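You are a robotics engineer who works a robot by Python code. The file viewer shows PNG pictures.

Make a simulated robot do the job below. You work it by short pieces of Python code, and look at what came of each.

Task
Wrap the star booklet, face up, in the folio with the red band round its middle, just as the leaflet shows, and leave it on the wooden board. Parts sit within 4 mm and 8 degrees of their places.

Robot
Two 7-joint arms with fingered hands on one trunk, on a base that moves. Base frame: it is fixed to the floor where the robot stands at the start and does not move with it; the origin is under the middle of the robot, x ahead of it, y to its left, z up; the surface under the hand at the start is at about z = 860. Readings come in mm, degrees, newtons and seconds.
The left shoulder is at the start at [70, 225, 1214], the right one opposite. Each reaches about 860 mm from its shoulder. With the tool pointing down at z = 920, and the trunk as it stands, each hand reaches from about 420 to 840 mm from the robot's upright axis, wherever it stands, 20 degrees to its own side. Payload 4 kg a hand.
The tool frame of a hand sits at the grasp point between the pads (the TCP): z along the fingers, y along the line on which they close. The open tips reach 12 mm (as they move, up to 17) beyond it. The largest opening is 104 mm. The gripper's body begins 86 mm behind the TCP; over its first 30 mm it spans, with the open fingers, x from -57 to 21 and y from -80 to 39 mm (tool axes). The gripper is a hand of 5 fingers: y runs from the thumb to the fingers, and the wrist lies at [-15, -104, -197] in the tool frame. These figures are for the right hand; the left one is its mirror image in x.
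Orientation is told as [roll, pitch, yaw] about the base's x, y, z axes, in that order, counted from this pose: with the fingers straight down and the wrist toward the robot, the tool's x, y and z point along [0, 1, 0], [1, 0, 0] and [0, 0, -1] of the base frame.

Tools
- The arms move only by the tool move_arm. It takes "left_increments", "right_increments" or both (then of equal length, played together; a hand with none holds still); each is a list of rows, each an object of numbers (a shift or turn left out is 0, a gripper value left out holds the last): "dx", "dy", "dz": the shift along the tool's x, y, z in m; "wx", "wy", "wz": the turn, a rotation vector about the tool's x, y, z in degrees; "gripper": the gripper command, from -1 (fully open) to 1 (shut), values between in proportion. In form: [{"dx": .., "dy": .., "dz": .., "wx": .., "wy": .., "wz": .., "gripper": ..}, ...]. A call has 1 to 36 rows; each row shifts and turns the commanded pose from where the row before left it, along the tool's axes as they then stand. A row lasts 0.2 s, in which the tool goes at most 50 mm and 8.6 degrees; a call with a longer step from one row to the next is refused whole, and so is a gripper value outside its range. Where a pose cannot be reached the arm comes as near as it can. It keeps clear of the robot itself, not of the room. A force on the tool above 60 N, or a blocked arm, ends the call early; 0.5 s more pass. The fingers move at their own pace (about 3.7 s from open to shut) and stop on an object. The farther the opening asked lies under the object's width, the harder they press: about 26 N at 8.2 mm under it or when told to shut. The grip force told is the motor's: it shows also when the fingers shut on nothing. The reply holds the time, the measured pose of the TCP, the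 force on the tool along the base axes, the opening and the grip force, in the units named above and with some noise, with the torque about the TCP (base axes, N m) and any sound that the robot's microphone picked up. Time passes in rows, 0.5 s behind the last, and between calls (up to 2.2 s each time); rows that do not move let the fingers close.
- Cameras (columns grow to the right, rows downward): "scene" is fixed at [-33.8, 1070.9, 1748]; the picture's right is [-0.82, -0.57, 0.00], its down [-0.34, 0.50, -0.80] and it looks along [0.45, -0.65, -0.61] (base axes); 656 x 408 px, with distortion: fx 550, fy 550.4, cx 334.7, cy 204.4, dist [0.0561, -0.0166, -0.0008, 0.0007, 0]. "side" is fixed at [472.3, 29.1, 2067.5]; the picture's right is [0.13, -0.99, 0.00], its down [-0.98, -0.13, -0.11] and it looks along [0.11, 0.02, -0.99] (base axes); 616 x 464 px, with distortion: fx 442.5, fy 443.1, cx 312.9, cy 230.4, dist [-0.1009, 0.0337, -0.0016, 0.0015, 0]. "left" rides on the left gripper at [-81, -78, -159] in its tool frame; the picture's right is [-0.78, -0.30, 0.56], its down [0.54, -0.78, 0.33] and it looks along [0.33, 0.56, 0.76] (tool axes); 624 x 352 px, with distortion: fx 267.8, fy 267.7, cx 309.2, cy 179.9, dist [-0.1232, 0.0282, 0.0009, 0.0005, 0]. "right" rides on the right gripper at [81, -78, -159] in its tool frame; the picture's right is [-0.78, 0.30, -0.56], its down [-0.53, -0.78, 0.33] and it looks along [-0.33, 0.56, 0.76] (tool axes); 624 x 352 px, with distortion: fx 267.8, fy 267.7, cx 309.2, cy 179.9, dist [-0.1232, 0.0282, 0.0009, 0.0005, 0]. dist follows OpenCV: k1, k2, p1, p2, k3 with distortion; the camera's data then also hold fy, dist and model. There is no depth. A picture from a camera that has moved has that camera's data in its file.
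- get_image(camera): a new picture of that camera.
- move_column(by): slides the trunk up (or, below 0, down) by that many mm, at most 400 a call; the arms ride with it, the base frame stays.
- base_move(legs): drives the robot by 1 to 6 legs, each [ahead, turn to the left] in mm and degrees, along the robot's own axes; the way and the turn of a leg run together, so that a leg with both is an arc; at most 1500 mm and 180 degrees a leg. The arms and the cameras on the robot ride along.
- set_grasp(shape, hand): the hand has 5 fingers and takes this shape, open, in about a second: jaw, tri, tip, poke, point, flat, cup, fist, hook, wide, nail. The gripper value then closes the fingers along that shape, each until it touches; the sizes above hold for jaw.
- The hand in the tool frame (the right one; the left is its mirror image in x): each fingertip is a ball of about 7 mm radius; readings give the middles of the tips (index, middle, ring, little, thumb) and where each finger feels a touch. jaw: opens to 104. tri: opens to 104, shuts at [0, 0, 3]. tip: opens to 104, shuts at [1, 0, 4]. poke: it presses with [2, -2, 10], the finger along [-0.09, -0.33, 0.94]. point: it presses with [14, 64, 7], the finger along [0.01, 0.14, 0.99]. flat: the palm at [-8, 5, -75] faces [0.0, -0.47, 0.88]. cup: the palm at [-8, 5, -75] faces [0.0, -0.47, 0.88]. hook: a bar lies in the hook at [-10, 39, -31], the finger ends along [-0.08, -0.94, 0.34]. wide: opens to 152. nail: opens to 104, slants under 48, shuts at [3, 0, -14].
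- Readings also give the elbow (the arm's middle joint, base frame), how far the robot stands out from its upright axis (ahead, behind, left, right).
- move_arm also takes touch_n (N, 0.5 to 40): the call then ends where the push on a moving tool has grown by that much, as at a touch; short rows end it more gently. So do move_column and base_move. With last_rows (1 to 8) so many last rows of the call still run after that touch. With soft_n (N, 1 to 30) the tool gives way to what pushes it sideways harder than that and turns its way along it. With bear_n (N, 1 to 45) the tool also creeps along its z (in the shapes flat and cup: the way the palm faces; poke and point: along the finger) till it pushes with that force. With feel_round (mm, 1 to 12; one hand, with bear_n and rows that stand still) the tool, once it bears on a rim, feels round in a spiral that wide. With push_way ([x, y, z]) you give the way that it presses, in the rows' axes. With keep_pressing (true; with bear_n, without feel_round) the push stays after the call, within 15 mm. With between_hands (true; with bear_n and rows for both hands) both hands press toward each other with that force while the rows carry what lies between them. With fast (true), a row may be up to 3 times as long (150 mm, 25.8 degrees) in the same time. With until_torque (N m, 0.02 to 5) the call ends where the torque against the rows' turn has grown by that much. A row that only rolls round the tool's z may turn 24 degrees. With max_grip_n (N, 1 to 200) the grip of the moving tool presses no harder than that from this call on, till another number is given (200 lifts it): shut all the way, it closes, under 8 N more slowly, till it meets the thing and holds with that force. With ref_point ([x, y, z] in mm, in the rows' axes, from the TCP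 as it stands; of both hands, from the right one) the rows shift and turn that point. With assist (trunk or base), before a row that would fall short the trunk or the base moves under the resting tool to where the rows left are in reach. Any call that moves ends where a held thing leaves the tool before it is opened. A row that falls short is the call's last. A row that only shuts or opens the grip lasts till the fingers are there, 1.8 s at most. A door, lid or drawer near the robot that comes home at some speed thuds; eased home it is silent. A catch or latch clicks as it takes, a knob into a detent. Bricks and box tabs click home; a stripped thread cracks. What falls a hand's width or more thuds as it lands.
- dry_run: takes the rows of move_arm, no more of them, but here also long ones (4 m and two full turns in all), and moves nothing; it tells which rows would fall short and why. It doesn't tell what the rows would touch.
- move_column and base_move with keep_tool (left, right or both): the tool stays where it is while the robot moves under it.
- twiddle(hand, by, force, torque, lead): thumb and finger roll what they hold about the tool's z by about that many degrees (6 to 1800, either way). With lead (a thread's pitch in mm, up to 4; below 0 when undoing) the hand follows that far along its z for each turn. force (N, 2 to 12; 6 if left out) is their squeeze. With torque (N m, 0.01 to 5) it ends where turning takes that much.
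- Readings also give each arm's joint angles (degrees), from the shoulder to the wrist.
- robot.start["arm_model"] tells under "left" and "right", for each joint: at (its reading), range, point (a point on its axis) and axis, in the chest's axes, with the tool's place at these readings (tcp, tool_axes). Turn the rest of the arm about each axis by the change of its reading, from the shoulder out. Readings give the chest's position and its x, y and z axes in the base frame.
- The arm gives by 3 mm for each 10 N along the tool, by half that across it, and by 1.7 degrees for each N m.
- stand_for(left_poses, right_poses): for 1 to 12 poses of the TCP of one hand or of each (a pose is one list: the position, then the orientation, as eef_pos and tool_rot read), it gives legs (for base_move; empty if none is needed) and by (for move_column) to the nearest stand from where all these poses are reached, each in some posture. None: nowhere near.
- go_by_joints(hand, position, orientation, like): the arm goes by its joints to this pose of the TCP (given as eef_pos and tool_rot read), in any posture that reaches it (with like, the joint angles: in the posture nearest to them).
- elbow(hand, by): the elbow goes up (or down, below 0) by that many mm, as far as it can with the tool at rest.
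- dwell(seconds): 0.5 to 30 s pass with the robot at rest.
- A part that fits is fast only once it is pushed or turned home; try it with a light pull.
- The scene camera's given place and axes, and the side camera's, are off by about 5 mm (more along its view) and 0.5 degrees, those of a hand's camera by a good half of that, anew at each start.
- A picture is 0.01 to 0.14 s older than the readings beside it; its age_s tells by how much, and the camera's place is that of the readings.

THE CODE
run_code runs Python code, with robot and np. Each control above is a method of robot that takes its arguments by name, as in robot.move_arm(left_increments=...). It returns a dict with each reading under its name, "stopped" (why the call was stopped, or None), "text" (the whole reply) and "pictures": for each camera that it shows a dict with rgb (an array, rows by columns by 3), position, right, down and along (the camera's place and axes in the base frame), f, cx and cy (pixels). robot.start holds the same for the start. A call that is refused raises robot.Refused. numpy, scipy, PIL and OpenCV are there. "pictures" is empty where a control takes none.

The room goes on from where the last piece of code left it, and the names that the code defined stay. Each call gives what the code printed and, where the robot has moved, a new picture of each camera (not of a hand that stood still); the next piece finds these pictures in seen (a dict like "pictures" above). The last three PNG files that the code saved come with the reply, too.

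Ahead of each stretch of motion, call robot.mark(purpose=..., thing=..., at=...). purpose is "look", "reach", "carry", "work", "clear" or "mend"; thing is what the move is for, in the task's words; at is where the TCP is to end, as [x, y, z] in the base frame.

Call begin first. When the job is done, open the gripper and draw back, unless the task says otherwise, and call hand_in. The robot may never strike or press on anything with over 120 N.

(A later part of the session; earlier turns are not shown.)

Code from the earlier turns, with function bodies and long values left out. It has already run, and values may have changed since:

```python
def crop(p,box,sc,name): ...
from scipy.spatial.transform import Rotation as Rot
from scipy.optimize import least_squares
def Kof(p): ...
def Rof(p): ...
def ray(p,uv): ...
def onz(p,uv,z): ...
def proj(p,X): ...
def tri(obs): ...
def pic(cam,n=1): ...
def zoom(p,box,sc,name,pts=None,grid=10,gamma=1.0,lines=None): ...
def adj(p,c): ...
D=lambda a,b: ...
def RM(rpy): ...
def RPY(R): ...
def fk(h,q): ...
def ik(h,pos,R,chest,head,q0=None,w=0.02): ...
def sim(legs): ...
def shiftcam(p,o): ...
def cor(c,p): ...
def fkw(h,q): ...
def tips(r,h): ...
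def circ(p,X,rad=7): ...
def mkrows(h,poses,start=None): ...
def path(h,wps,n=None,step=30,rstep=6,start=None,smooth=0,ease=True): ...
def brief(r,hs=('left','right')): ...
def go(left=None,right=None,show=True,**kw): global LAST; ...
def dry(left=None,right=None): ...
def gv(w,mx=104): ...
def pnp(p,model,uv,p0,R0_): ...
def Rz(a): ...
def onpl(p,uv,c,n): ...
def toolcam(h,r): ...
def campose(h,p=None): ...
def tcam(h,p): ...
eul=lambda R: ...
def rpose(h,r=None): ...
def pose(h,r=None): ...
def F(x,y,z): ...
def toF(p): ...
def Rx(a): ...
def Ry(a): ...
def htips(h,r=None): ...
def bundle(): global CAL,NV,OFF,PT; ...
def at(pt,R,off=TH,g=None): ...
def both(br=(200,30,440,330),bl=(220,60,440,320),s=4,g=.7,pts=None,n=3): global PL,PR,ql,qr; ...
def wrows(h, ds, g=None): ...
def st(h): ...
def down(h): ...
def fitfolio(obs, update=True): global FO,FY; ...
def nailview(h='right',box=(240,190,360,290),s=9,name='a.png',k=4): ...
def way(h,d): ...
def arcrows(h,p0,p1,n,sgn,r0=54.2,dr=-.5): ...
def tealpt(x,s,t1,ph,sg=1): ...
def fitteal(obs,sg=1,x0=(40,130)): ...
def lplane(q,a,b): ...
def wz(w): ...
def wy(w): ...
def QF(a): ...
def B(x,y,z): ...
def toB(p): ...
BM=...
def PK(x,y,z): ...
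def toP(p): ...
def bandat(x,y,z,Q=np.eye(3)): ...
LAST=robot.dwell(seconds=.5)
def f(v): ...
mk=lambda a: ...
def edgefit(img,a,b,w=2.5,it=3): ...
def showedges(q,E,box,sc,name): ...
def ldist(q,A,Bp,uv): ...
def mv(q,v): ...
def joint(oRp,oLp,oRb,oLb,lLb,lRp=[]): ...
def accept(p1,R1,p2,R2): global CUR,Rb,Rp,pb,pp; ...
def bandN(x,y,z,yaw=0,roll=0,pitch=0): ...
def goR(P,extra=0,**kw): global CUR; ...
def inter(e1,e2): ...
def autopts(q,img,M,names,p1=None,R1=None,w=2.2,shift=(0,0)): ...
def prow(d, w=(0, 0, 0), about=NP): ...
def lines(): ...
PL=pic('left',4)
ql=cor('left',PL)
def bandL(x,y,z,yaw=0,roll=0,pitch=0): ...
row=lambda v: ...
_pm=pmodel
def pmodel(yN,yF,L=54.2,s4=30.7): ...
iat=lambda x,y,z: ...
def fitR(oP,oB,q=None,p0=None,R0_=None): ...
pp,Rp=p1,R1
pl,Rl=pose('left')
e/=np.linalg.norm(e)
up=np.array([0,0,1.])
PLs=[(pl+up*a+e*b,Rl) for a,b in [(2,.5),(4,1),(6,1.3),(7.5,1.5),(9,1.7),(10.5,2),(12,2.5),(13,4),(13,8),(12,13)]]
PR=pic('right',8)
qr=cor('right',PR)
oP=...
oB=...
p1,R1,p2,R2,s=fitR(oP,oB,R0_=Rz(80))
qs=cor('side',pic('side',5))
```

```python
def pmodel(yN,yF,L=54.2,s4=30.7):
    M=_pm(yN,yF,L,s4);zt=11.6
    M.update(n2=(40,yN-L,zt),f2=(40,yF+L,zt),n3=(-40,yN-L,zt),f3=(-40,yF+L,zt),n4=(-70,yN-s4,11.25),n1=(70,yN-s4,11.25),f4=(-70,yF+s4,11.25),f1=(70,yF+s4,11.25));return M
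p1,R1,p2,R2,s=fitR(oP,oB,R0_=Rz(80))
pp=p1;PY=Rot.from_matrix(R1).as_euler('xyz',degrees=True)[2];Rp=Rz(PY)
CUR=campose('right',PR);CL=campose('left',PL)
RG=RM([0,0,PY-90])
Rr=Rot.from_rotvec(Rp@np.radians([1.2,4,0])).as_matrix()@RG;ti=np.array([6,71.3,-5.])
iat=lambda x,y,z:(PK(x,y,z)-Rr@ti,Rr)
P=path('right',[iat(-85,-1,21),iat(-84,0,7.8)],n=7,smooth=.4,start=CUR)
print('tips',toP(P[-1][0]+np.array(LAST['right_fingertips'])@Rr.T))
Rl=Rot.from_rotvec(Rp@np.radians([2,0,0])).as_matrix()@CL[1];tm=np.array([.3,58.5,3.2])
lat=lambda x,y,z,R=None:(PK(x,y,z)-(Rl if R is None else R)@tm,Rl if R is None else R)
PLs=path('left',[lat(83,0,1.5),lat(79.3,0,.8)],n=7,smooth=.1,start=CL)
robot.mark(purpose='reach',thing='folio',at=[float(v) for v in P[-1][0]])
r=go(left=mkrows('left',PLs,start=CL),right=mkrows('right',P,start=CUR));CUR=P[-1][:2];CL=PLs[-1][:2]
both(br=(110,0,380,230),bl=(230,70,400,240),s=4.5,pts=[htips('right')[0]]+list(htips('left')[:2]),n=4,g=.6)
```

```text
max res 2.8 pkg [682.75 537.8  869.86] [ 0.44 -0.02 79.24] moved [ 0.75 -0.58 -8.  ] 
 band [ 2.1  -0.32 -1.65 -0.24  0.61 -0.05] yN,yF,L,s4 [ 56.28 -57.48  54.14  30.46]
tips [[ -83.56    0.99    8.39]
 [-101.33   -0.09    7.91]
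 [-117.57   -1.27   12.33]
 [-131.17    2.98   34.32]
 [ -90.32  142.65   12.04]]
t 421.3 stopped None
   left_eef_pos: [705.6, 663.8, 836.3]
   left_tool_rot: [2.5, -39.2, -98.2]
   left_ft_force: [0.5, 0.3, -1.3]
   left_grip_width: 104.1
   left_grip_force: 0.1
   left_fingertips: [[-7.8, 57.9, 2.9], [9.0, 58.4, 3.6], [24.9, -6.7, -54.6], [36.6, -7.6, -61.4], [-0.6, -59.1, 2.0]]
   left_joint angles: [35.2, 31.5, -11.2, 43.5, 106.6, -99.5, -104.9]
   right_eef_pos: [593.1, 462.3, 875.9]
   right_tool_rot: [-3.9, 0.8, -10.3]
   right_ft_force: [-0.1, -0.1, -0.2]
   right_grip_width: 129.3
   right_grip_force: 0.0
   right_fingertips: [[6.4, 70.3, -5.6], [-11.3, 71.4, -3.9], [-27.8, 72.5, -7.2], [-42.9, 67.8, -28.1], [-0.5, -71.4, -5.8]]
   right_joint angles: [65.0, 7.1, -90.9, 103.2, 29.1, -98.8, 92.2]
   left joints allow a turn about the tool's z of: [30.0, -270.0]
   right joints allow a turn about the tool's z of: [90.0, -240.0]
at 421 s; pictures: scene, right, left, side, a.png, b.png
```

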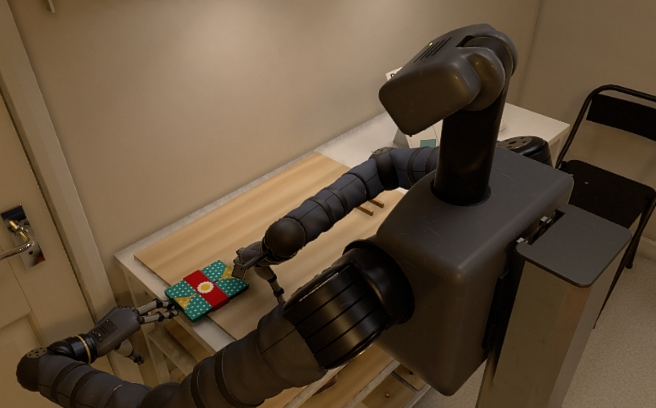

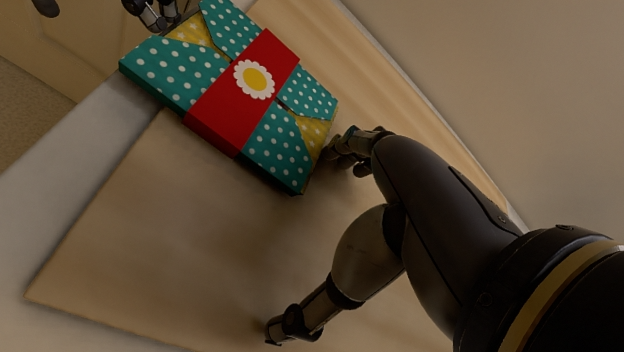

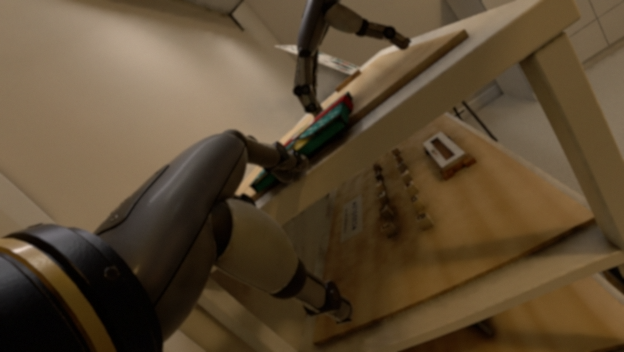

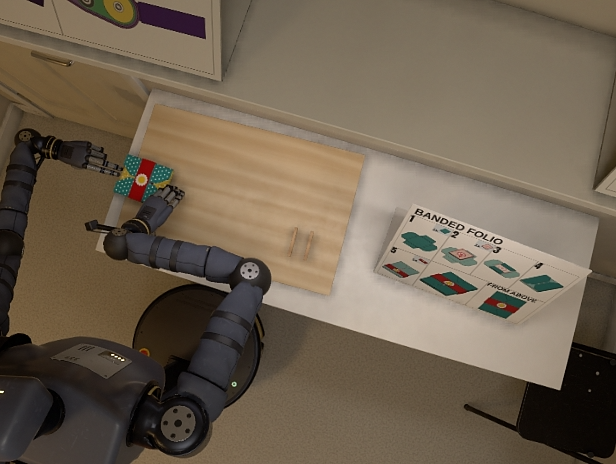

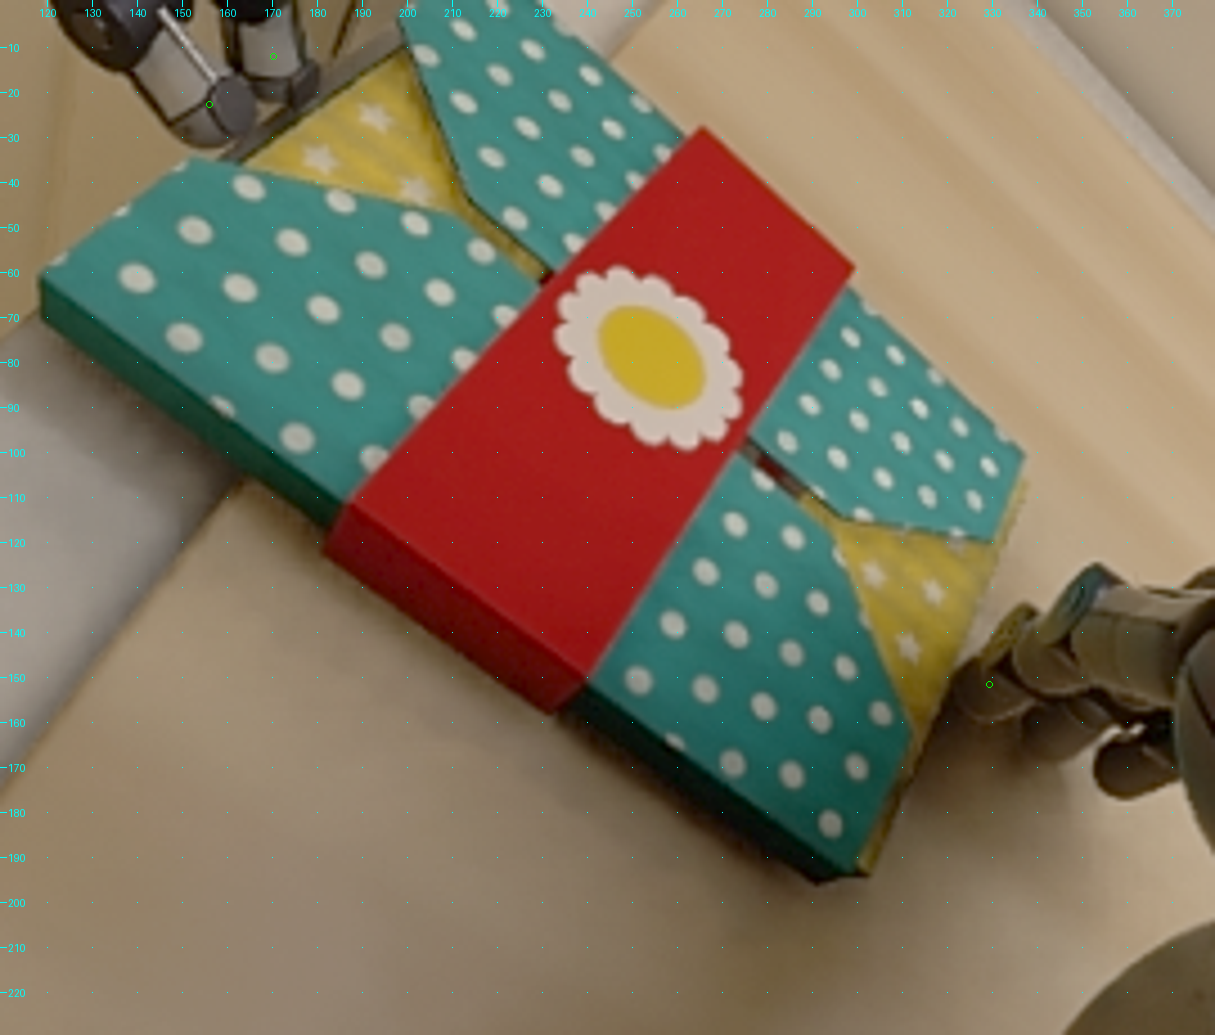

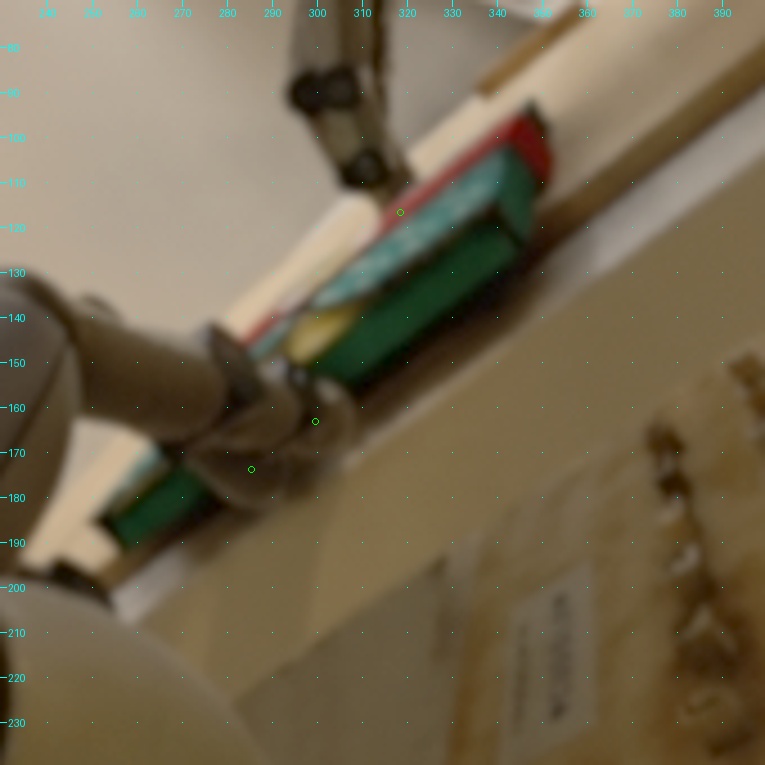

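```python
oP=dict(oNL=(118,61),bNL=(118.7,70.7),n1=(151.5,34),n2=(210,47),f2=(213,43),oFR=(337.3,100.5),f4=(330.3,119.7),f3=(297,113.7),n3=(294.7,118),n4=(312.7,162.7),oNR=(299,192.7),bNR=(291,196))
oB=dict(fFt=(265.3,27.3),bFt=(299.3,59),fNt=(187.3,110.3),fNb=(181.3,122),bNt=(239.7,150),bNb=(231.7,158.5),seal=(254.3,78.8))
p1,R1,p2,R2,s=fitR(oP,oB)
pr,Rr_=campose('right',PR)
print('index',(pr+Rr_@np.array([6.2,70.5,-5.3])-p1)@R1)
for t in htips('left')[:2]: print('left tip',(t-p1)@R1)
for nm,uv,z in [('yel L',(162.5,35.5),9.5),('yel R',(338.3,106),9.5),('yel R2',(303,193),9.5),('R tip',(288,109.7),9),('L tip',(229.7,60.7),9)]:
    print(nm,(onpl(qr,uv,p1+R1@[0,0,z],R1[:,2])-p1)@R1)
IM0=PR['rgb'].copy()
zoom(ql,(240,90,360,210),8,'b.png',gamma=.6,lines=[[p1+R1@[70,y,-.7] for y in (-54,0,54)],[p1+R1@[66.3,y,9] for y in (-54,0,54)]])
```

```text
max res 2.6 pkg [681.17 537.72 870.98] [-0.25 -0.29 79.5 ] moved [-0.37  1.54  1.12] 
 band [ 2.28 -0.5  -2.69  0.46  0.24 -0.33] yN,yF,L,s4 [ 56.33 -56.23  53.77  30.26]
index [-82.93   2.28   8.25]
left tip [79.58  5.47 -0.65]
left tip [ 79.88 -11.35  -0.38]
yel L [66.13 19.78  9.5 ]
yel R [-73.71 -50.9    9.5 ]
yel R2 [-73.25  53.31   9.5 ]
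R tip [-32.82  -2.76   9.  ]
L tip [24.31 -2.48  9.  ]
at 421 s; pictures: b.png
```

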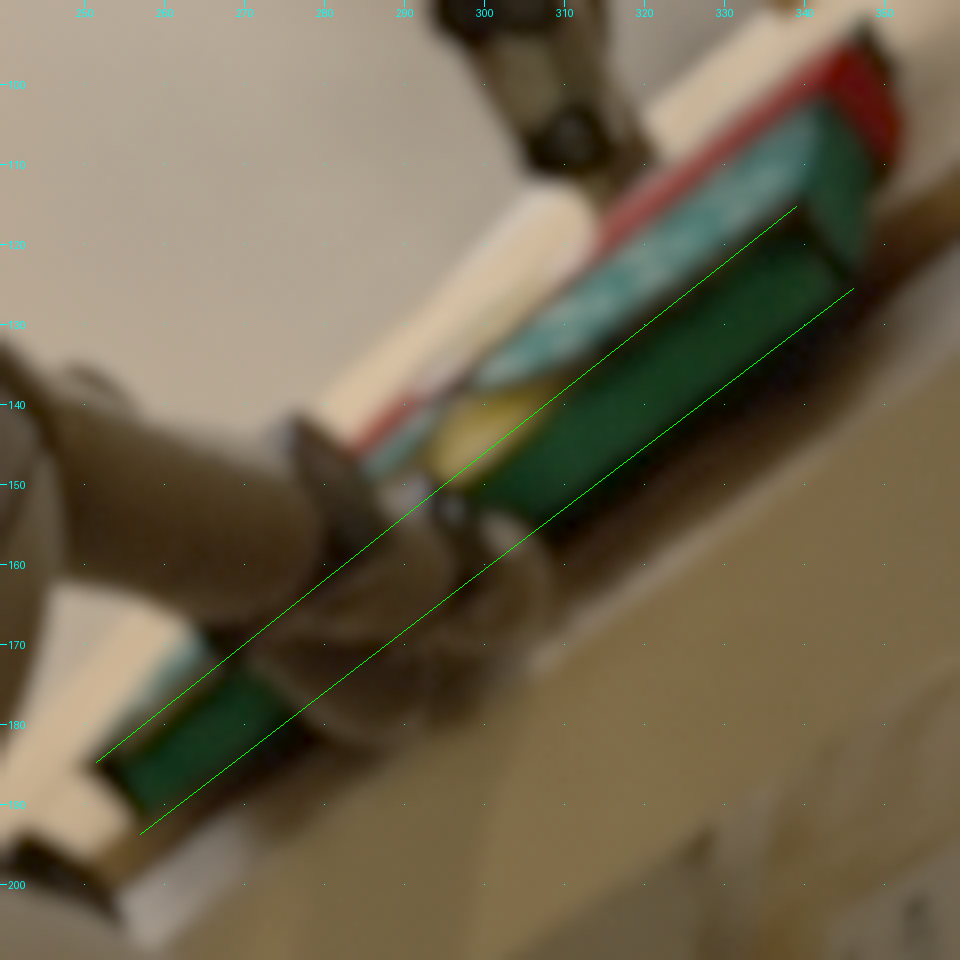

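```python
P=[(CUR[0]+Rp@np.array(d),CUR[1]) for d in [(2,-2,-.4),(4,-2.5,-.5),(5.5,-2.5,-.5),(7,-2.5,-.5),(8.5,-2.5,-.5)]]
robot.mark(purpose='work',thing='folio',at=[float(v) for v in P[-1][0]])
r=goR(P,extra=2,touch_n=6,show=['left','right'])
both(br=(110,0,380,230),bl=(230,70,400,240),s=4.5,pts=[],n=4,g=.6)
```

```text
t 423.2 stopped None
   left_eef_pos: [705.7, 664.2, 836.8]
   left_tool_rot: [2.7, -39.4, -98.3]
   left_ft_force: [-0.1, 0.1, 0.6]
   left_mean force: [0.22, 1.58, 0.36]
   left_grip_width: 103.1
   left_grip_force: 0.1
   left_fingertips: [[-8.5, 56.1, 3.9], [9.0, 58.4, 3.6], [24.9, -6.7, -54.6], [36.6, -7.6, -61.4], [-0.6, -59.1, 2.0]]
   left_touch: [-, [9.1, 63.4, 7.8], -, -, -]
   left_joint angles: [35.3, 31.5, -11.1, 43.3, 106.6, -99.6, -105.0]
   right_eef_pos: [597.6, 469.9, 876.3]
   right_tool_rot: [-3.9, 0.8, -10.4]
   right_ft_force: [0.4, -2.2, 0.5]
   right_mean force: [-0.49, -1.76, -0.11]
   right_grip_width: 129.0
   right_grip_force: 0.0
   right_fingertips: [[5.9, 70.9, -4.8], [-11.3, 71.4, -3.9], [-27.8, 72.5, -7.2], [-42.9, 67.8, -28.1], [-0.5, -71.4, -5.8]]
   right_touch: [[11.4, 70.0, -4.1], -, -, -, -]
   right_joint angles: [64.9, 5.7, -90.7, 101.4, 29.0, -98.7, 92.0]
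   right joints allow a turn about the tool's z of: [90.0, -210.0]
at 423 s; pictures: scene, right, side, a.png, b.png
```

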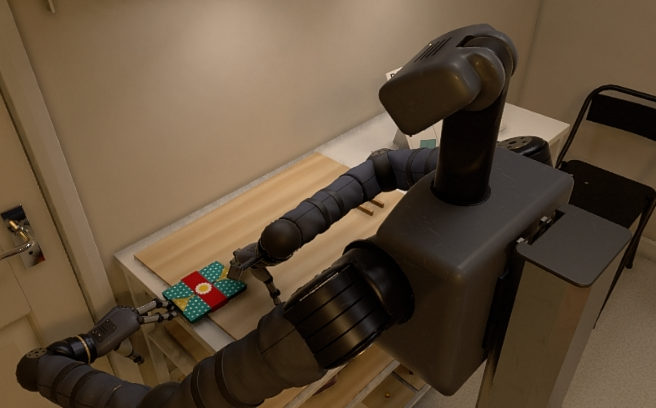

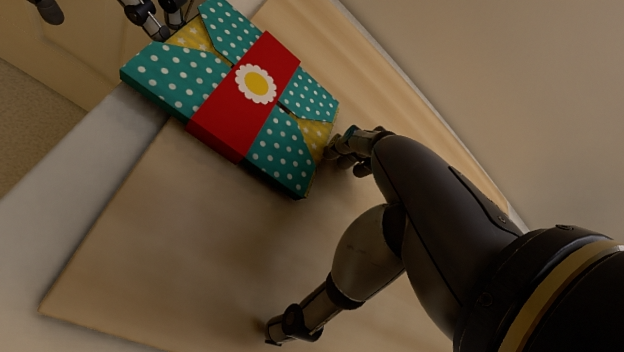

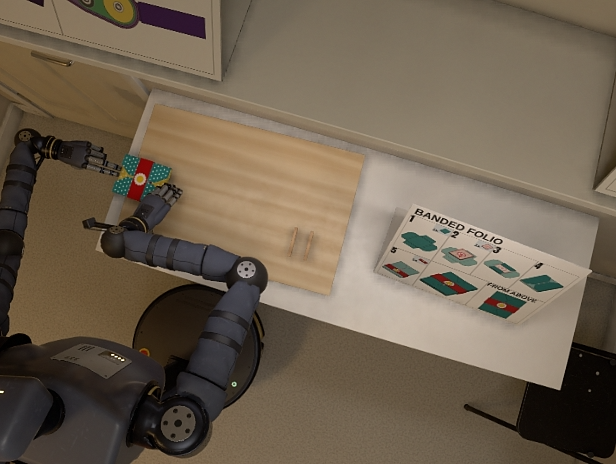

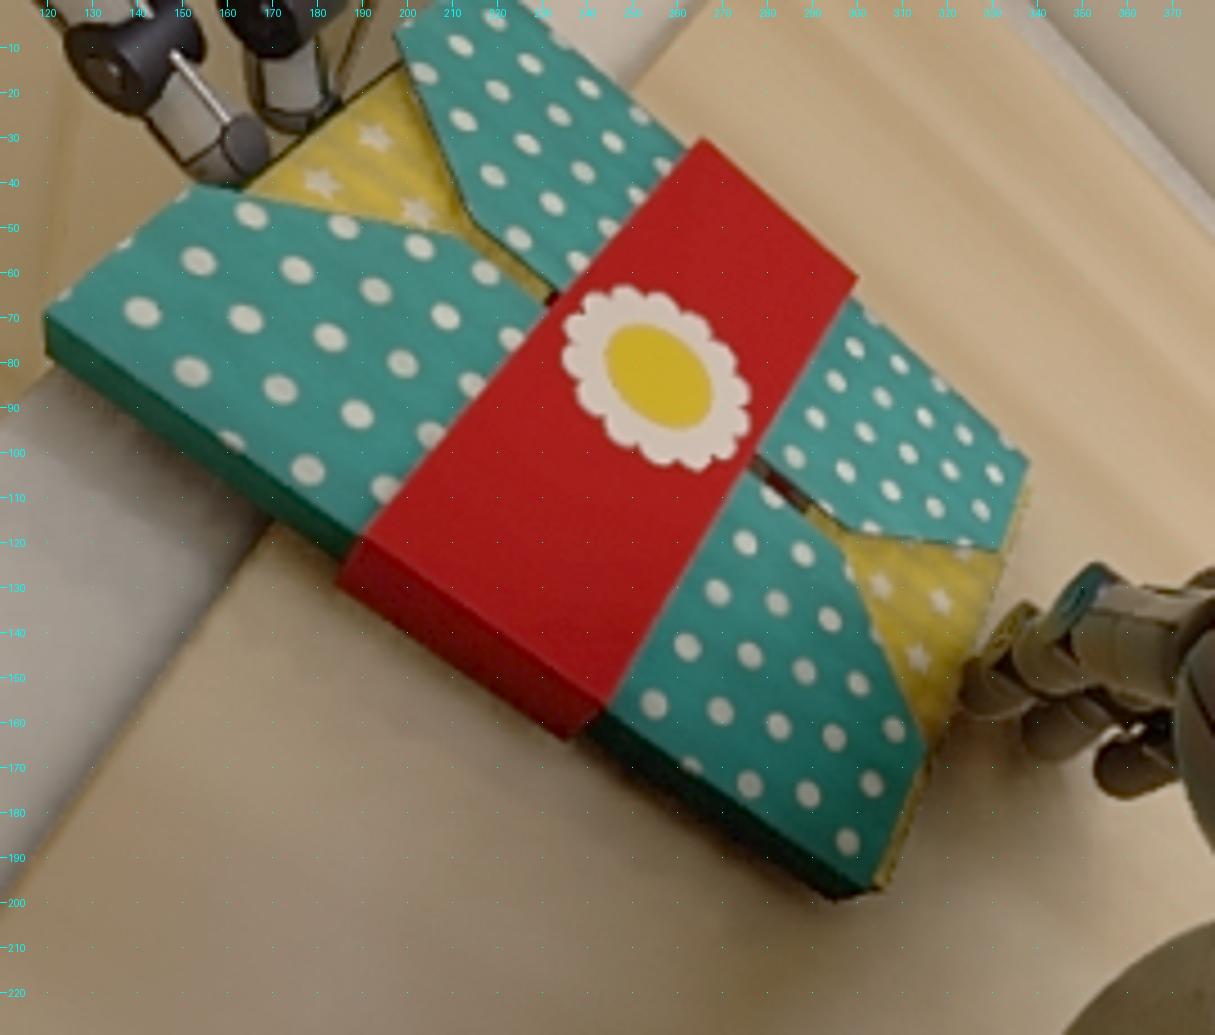

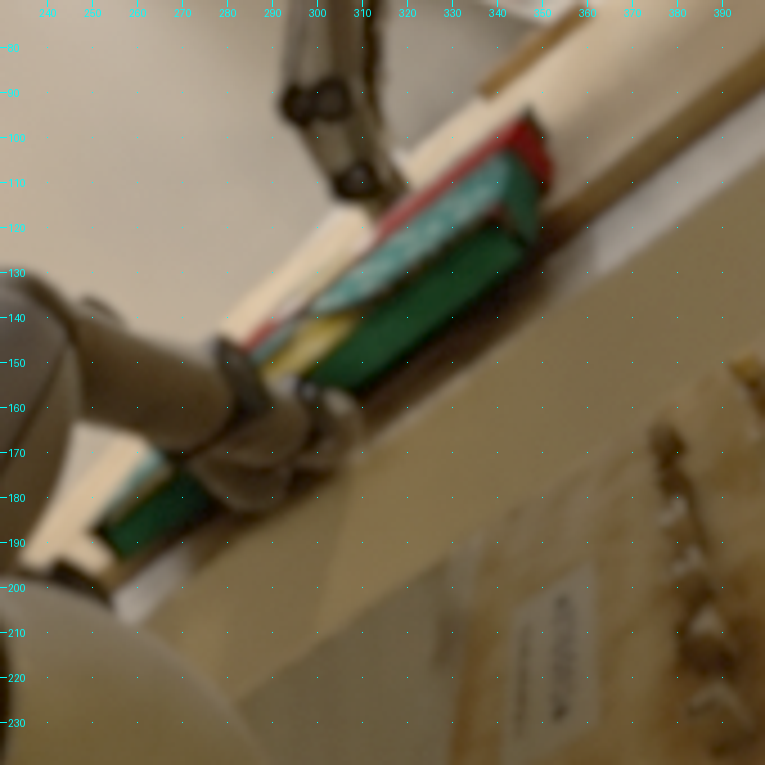

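```python
P=[(CUR[0]+Rp@np.array(d),CUR[1]) for d in [(1.3,-.3,0),(2.7,-.6,0),(4,-1,0)]]
robot.mark(purpose='work',thing='folio',at=[float(v) for v in P[-1][0]])
r=goR(P,extra=2,touch_n=6,show=['left','right'])
both(br=(110,0,380,230),bl=(230,70,400,240),s=4.5,pts=[],n=4,g=.6)
```

```text
t 424.4 stopped None
   left_eef_pos: [705.7, 664.8, 836.1]
   left_tool_rot: [2.7, -39.4, -98.3]
   left_ft_force: [-0.2, 2.5, 0.5]
   left_mean force: [1.0, 2.69, 0.4]
   left_grip_width: 103.2
   left_grip_force: 0.1
   left_fingertips: [[-8.9, 57.9, 2.6], [9.0, 58.4, 3.6], [24.9, -6.7, -54.6], [36.6, -7.6, -61.4], [-0.6, -59.1, 2.0]]
   left_touch: [[-8.5, 64.8, 7.2], -, -, -, -]
   left_joint angles: [35.4, 31.5, -11.1, 43.1, 106.6, -99.8, -105.1]
   right_eef_pos: [599.5, 472.9, 876.4]
   right_tool_rot: [-3.9, 0.8, -10.5]
   right_ft_force: [-0.8, -2.6, 1.2]
   right_mean force: [-0.69, -2.19, 0.29]
   right_grip_width: 128.9
   right_grip_force: 0.1
   right_fingertips: [[5.9, 70.9, -4.8], [-11.3, 71.4, -3.9], [-27.8, 72.5, -7.2], [-42.9, 67.8, -28.1], [-0.5, -71.4, -5.8]]
   right_touch: [[10.5, 69.6, -3.7], -, -, -, -]
   right_joint angles: [64.9, 5.0, -90.6, 100.6, 29.0, -98.7, 91.9]
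   right joints allow a turn about the tool's z of: [90.0, -200.0]
at 425 s; pictures: scene, right, side, a.png, b.png
```

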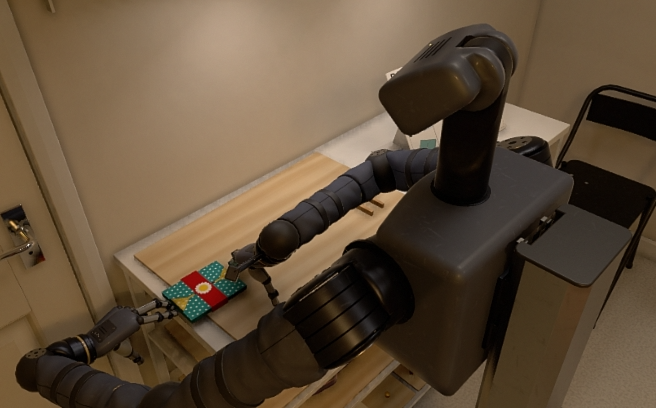

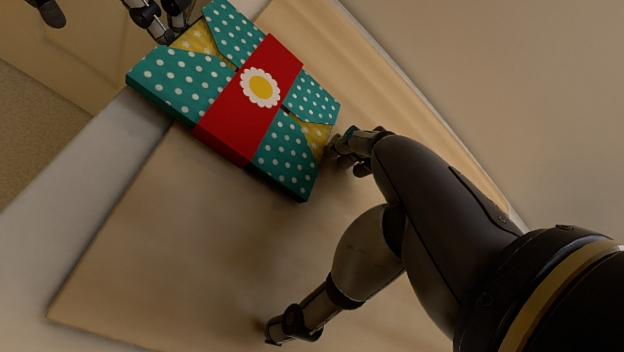

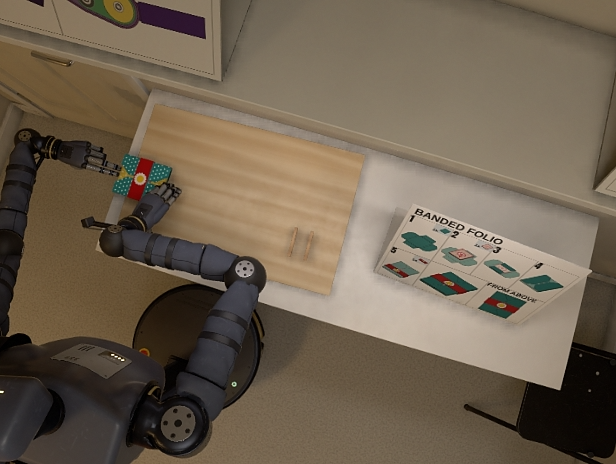

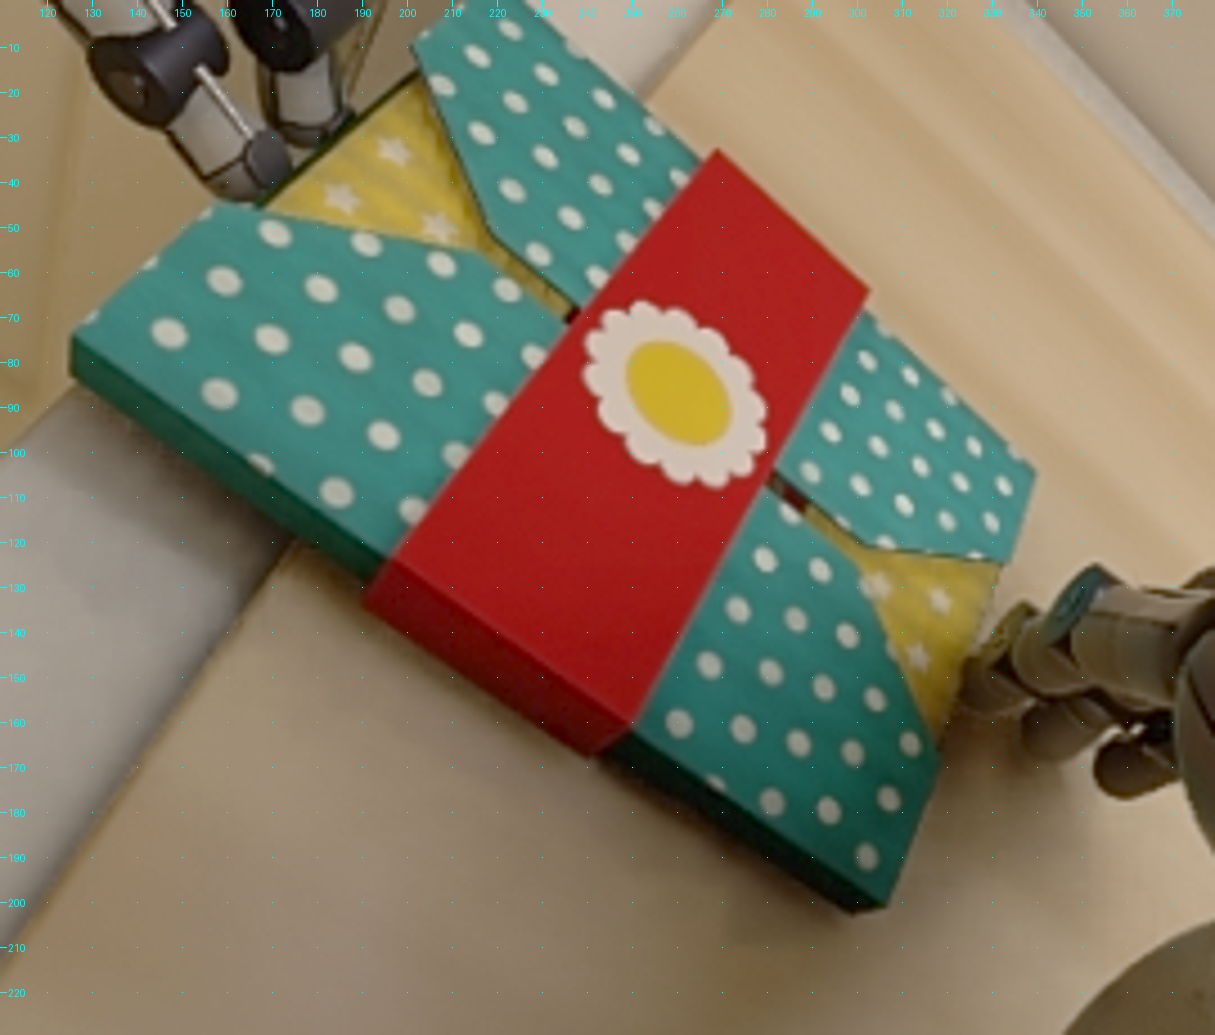

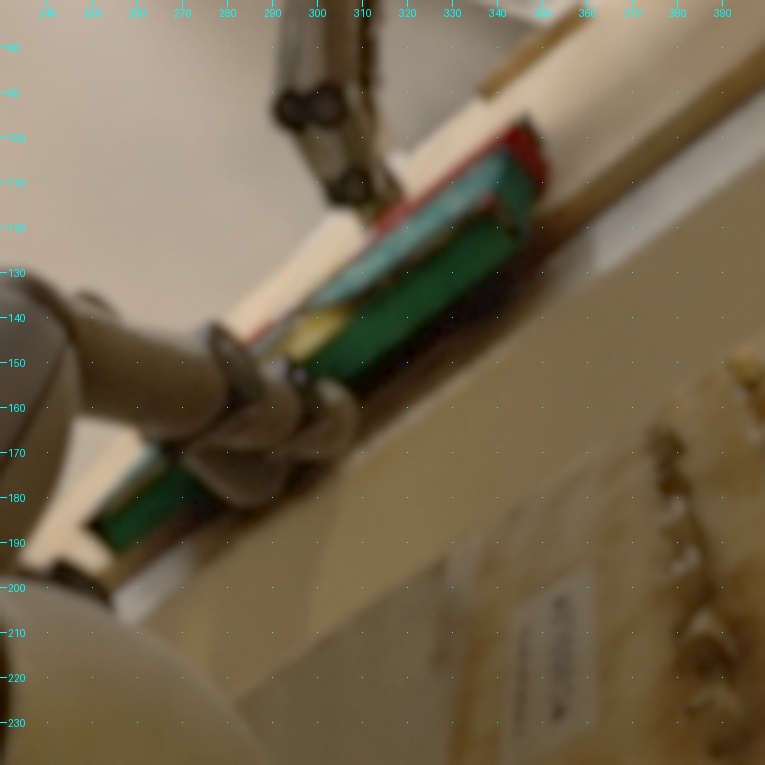

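```python
oP=dict(oNL=(125.3,73),bNL=(125.3,82.3),n1=(157.3,44.5),n2=(215.5,56),f2=(218.7,51.5),f1=(200.7,9.5),oFR=(340,104.3),f4=(333.7,124.3),f3=(301.5,119.7),n3=(299.3,124.7),n4=(317.7,169),oNR=(306,201),bNR=(298,202.5))
oB=dict(fFt=(268.7,32.3),bFt=(303,64),fNt=(196.7,123),fNb=(189.7,133.3),bNt=(249.3,160.3),bNb=(240.3,168),seal=(260.2,86.7))
p1,R1,p2,R2,s=fitR(oP,oB)
def onP(uv,z=9.3): return (onpl(qr,uv,p1+R1@[0,0,z],R1[:,2])-p1)@R1
for nm,uv,z in [('yel L',(169,45.5),9.5),('yel R',(331.7,126),9.8),('yel R2',(318,164),9.8),('R tip',(288.7,112),9),('L tip',(235.5,69),9),('ring in R',(284,108.5),8.3)]: print(nm,onP(uv,z))
zoom(qr,(270,90,350,210),9,'a.png',gamma=.5)
```

```text
max res 2.1 pkg [684.18 542.69 870.25] [ 0.07 -0.99 80.71] moved [ 5.07 -0.5   0.39] 
 band [ 1.99 -0.42 -2.08 -0.14  0.14  0.09] yN,yF,L,s4 [ 56.7  -57.05  54.04  30.55]
yel L [65.63 19.39  9.5 ]
yel R [-69.69 -24.87   9.8 ]
yel R2 [-69.48  20.94   9.8 ]
R tip [-28.01  -3.79   9.  ]
L tip [23.85 -2.88  9.  ]
ring in R [-23.4   -4.12   8.3 ]
at 425 s; pictures: a.png
```

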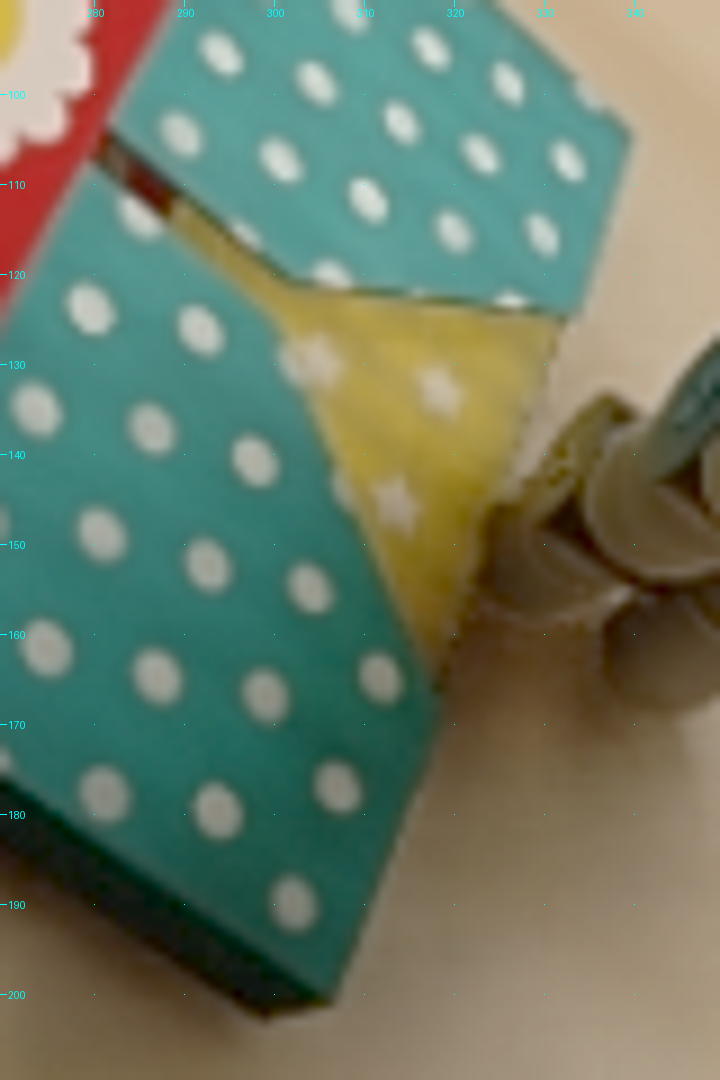

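```python
pr,Rr_=campose('right',PR);CUR=(pr,Rr_);CL=campose('left',PL)
pp=p1;PY=Rot.from_matrix(R1).as_euler('xyz',degrees=True)[2];Rp=Rz(PY)
r=goR([(CUR[0]+Rp@np.array([1.1,0,0]),CUR[1])],show=False)
RG=Rot.from_rotvec(Rp@np.radians([-1,0,0])).as_matrix()@RM([0,0,PY-90])
c0=toP(CUR[0]);print(c0)
P=[(PK(*(c0+[-3,0,0])),CUR[1]),(PK(*(c0+[-7,0,3])),CUR[1])]
P+=path('right',[(PK(c0[0]-5,c0[1]-8,24),CUR[1]),(PK(-50,3,24),RG),(PK(-40,0,16),RG),(PK(-40,0,8),RG)],step=14,smooth=.6,start=P[-1])
Rl=CL[1];l0=toP(CL[0]+Rl@tm);print(l0)
PLs=[CL,CL]+path('left',[lat(l0[0]+6,l0[1],l0[2]+3),lat(l0[0]+4,0,22),lat(70,0,27)],n=len(P)-2,smooth=.15,start=CL)
robot.mark(purpose='reach',thing='folio',at=[float(v) for v in P[-1][0]])
r=go(left=mkrows('left',PLs,start=CL),right=mkrows('right',P,start=CUR));CUR=P[-1][:2];CL=PLs[-1][:2]
both(br=(110,50,400,350),bl=(230,70,400,260),s=4,pts=[],n=5,g=.6)
```

```text
[-80.32  72.46   4.49]
[76.3  -2.59  0.47]
t 427.6 stopped None
   left_eef_pos: [701.5, 659.0, 862.8]
   left_tool_rot: [2.6, -39.0, -98.3]
   left_ft_force: [-0.7, -0.5, -0.2]
   left_grip_width: 103.2
   left_grip_force: 0.1
   left_fingertips: [[-8.9, 59.2, 3.2], [9.0, 58.4, 3.6], [24.9, -6.7, -54.6], [36.6, -7.6, -61.4], [-0.6, -59.1, 2.0]]
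   left_joint angles: [32.5, 32.8, -9.4, 52.3, 107.9, -98.4, -98.5]
   right_eef_pos: [678.0, 503.3, 878.2]
   right_tool_rot: [0.1, -1.0, -9.1]
   right_ft_force: [-0.3, -0.7, 0.0]
   right_grip_width: 129.1
   right_grip_force: 0.0
   right_fingertips: [[5.9, 70.9, -4.8], [-11.3, 71.4, -3.9], [-27.8, 72.5, -7.2], [-42.9, 67.8, -28.1], [-0.5, -71.4, -5.8]]
   right_joint angles: [66.5, -0.1, -87.7, 83.9, 28.6, -85.7, 85.1]
   left joints allow a turn about the tool's z of: [70.0, -260.0]
   right joints allow a turn about the tool's z of: [50.0, -140.0]
at 428 s; pictures: scene, right, left, side, a.png, b.png
```

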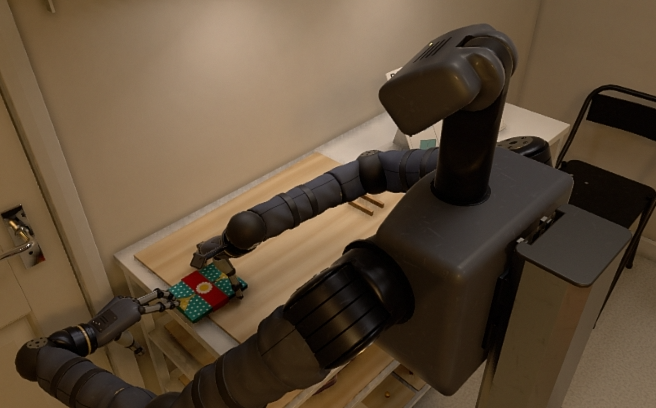

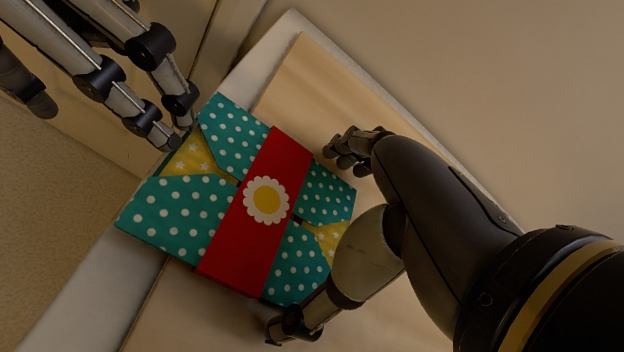

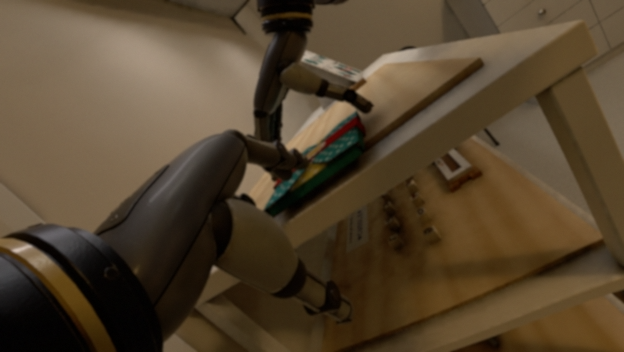

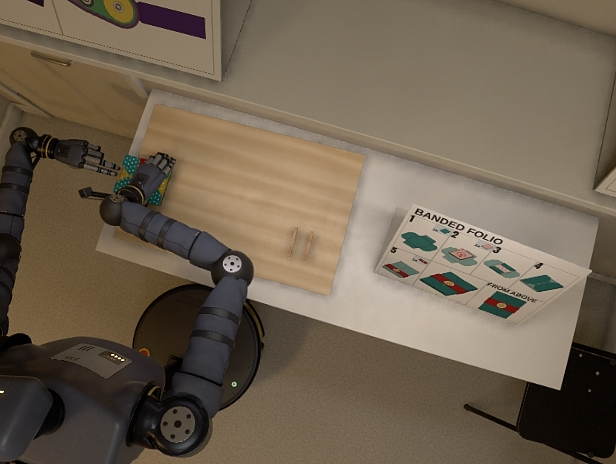

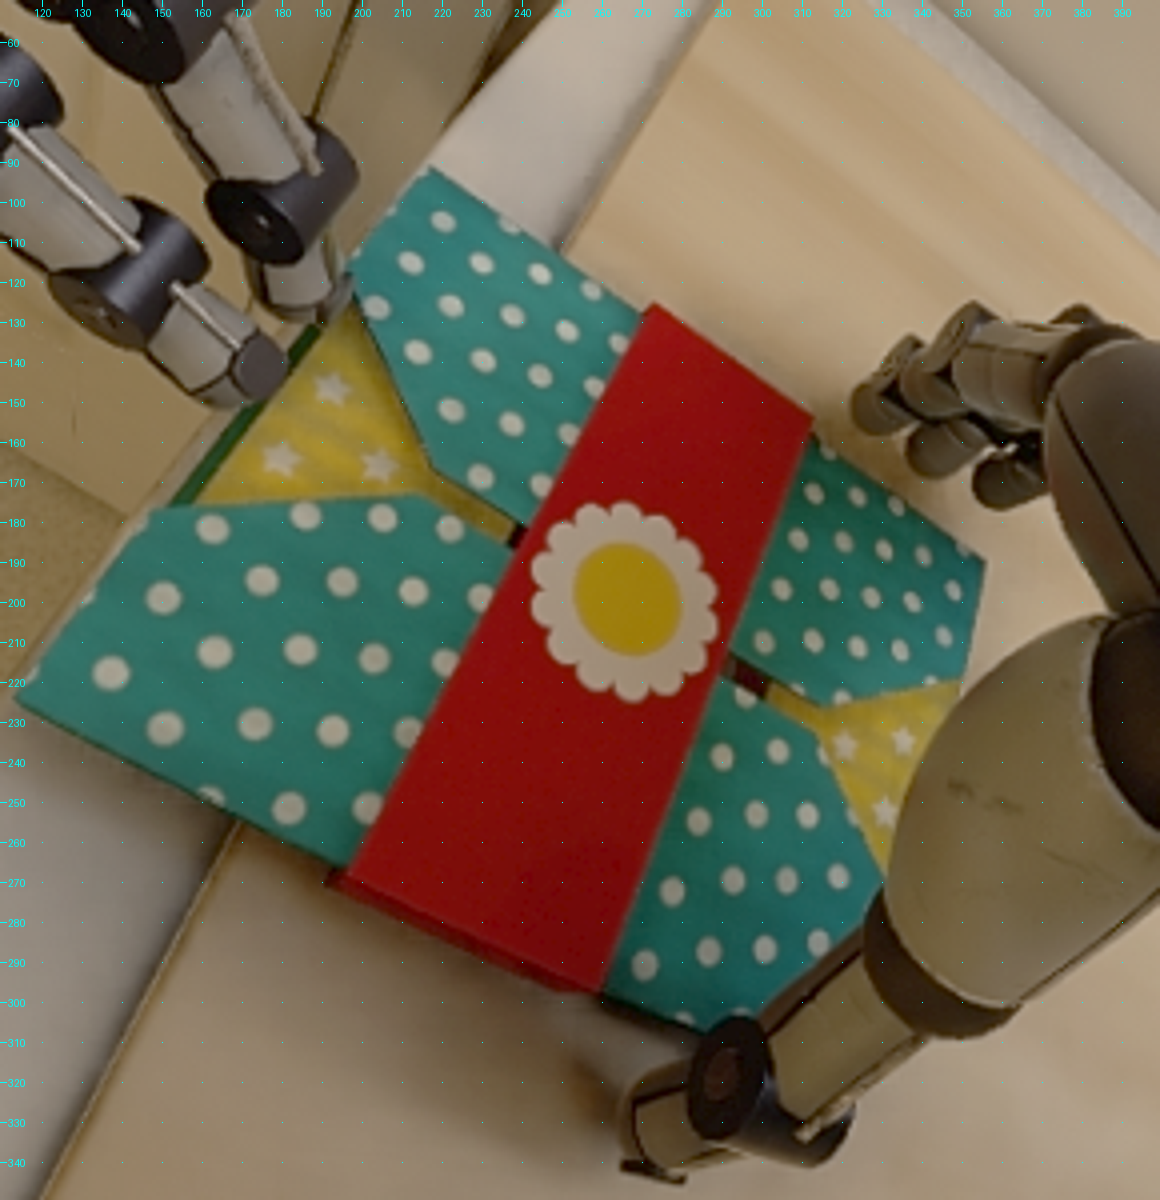

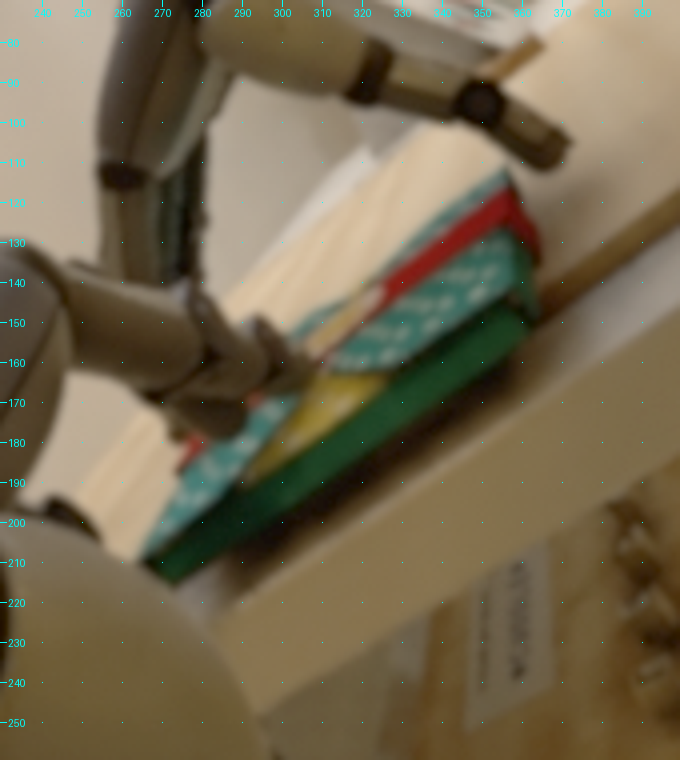

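```python
oP=dict(oNL=(113,223.7),n1=(146,176.3),n2=(214,172.7),f2=(217.7,166),oFL=(217,90.7),oFR=(356,190),f4=(350,219.3),f3=(315.7,225.5),n3=(313.3,232))
oB=dict(fFt=(273,124.7),bFt=(312.7,153.7),fNt=(196,268),fNb=(190.3,270.5),bNt=(259.5,297.7),bNb=(248.5,297.3),seal=(266.2,199.2))
p1,R1,p2,R2,s=fitR(oP,oB)
for nm,uv,z in [('yel L',(157,175.3),9.3),('base L',(151.3,175.5),-.7),('yel R',(349.3,221),9.8),('R tip',(301.3,222),9.8),('L tip',(237.5,182.3),9.8),('ring in R',(294,217),8.3)]: print(nm,onP(uv,z))
pr,Rr_=campose('right',PR)
print('TCP',(pr-p1)@R1,Rot.from_matrix(R1.T@Rr_).as_euler('xyz',degrees=True))
print((pr+np.array(LAST['right_fingertips'])@Rr_.T-p1)@R1)
print('board edge',onP((169.5,256.5),-2),onP((251,112),-2))
```

```text
max res 3.0 pkg [682.17 539.38 871.89] [ 1.21 -0.21 81.51] moved [-3.59  1.45  1.64] 
 band [ 2.51 -0.12 -2.26 -0.5  -0.34 -0.24] yN,yF,L,s4 [ 56.53 -56.29  53.7   30.23]
yel L [66.4  22.06  9.3 ]
base L [70.19 19.91 -0.7 ]
yel R [-70.59 -24.34   9.8 ]
R tip [-29.13  -0.62   9.8 ]
L tip [24.02 -1.31  9.8 ]
ring in R [-23.1   -1.89   8.3 ]
TCP [-37.35  -1.37   5.56] [177.92  -0.03  -0.64]
[[-32.25 -72.11  12.92]
 [-49.46 -72.45  12.03]
 [-65.97 -73.24  15.36]
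 [-81.02 -67.62  36.07]
 [-37.05  70.2    8.77]]
board edge [36.79 56.03 -2.  ] [ 40.31 -70.41  -2.  ]
at 428 s; pictures: none, as the robot has not moved
```

```python
robot.mark(purpose='reach',thing='folio',at=[float(v) for v in CUR[0]])
r=go(right=[{'gripper':gv(98,152)}]+[{'dx':0.}]*2,max_grip_n=12)
both(br=(110,50,400,350),bl=(230,70,400,260),s=4,pts=[],n=5,g=.6)
```

```text
t 429.2 stopped None
   right_eef_pos: [676.9, 503.3, 881.1]
   right_tool_rot: [0.1, -0.9, -9.1]
   right_ft_force: [0.7, 0.7, 1.3]
   right_mean force: [-0.14, 0.0, 1.4]
   right_grip_width: 106.7
   right_grip_force: 12.2
   right_fingertips: [[6.0, 60.4, 2.2], [-10.5, 59.6, 3.3], [-27.5, 59.4, 0.4], [-44.1, 55.1, -17.6], [0.2, -60.1, 1.0]]
   right_touch: [[5.8, 53.7, -0.8], [-10.7, 54.8, 2.9], [-28.2, 54.5, 0.1], -, [0.0, -53.6, -2.0]]
   right_joint angles: [66.6, -0.1, -87.5, 84.0, 28.8, -85.8, 85.0]
   right joints allow a turn about the tool's z of: [50.0, -140.0]
at 429 s; pictures: scene, right, side, a.png, b.png
```

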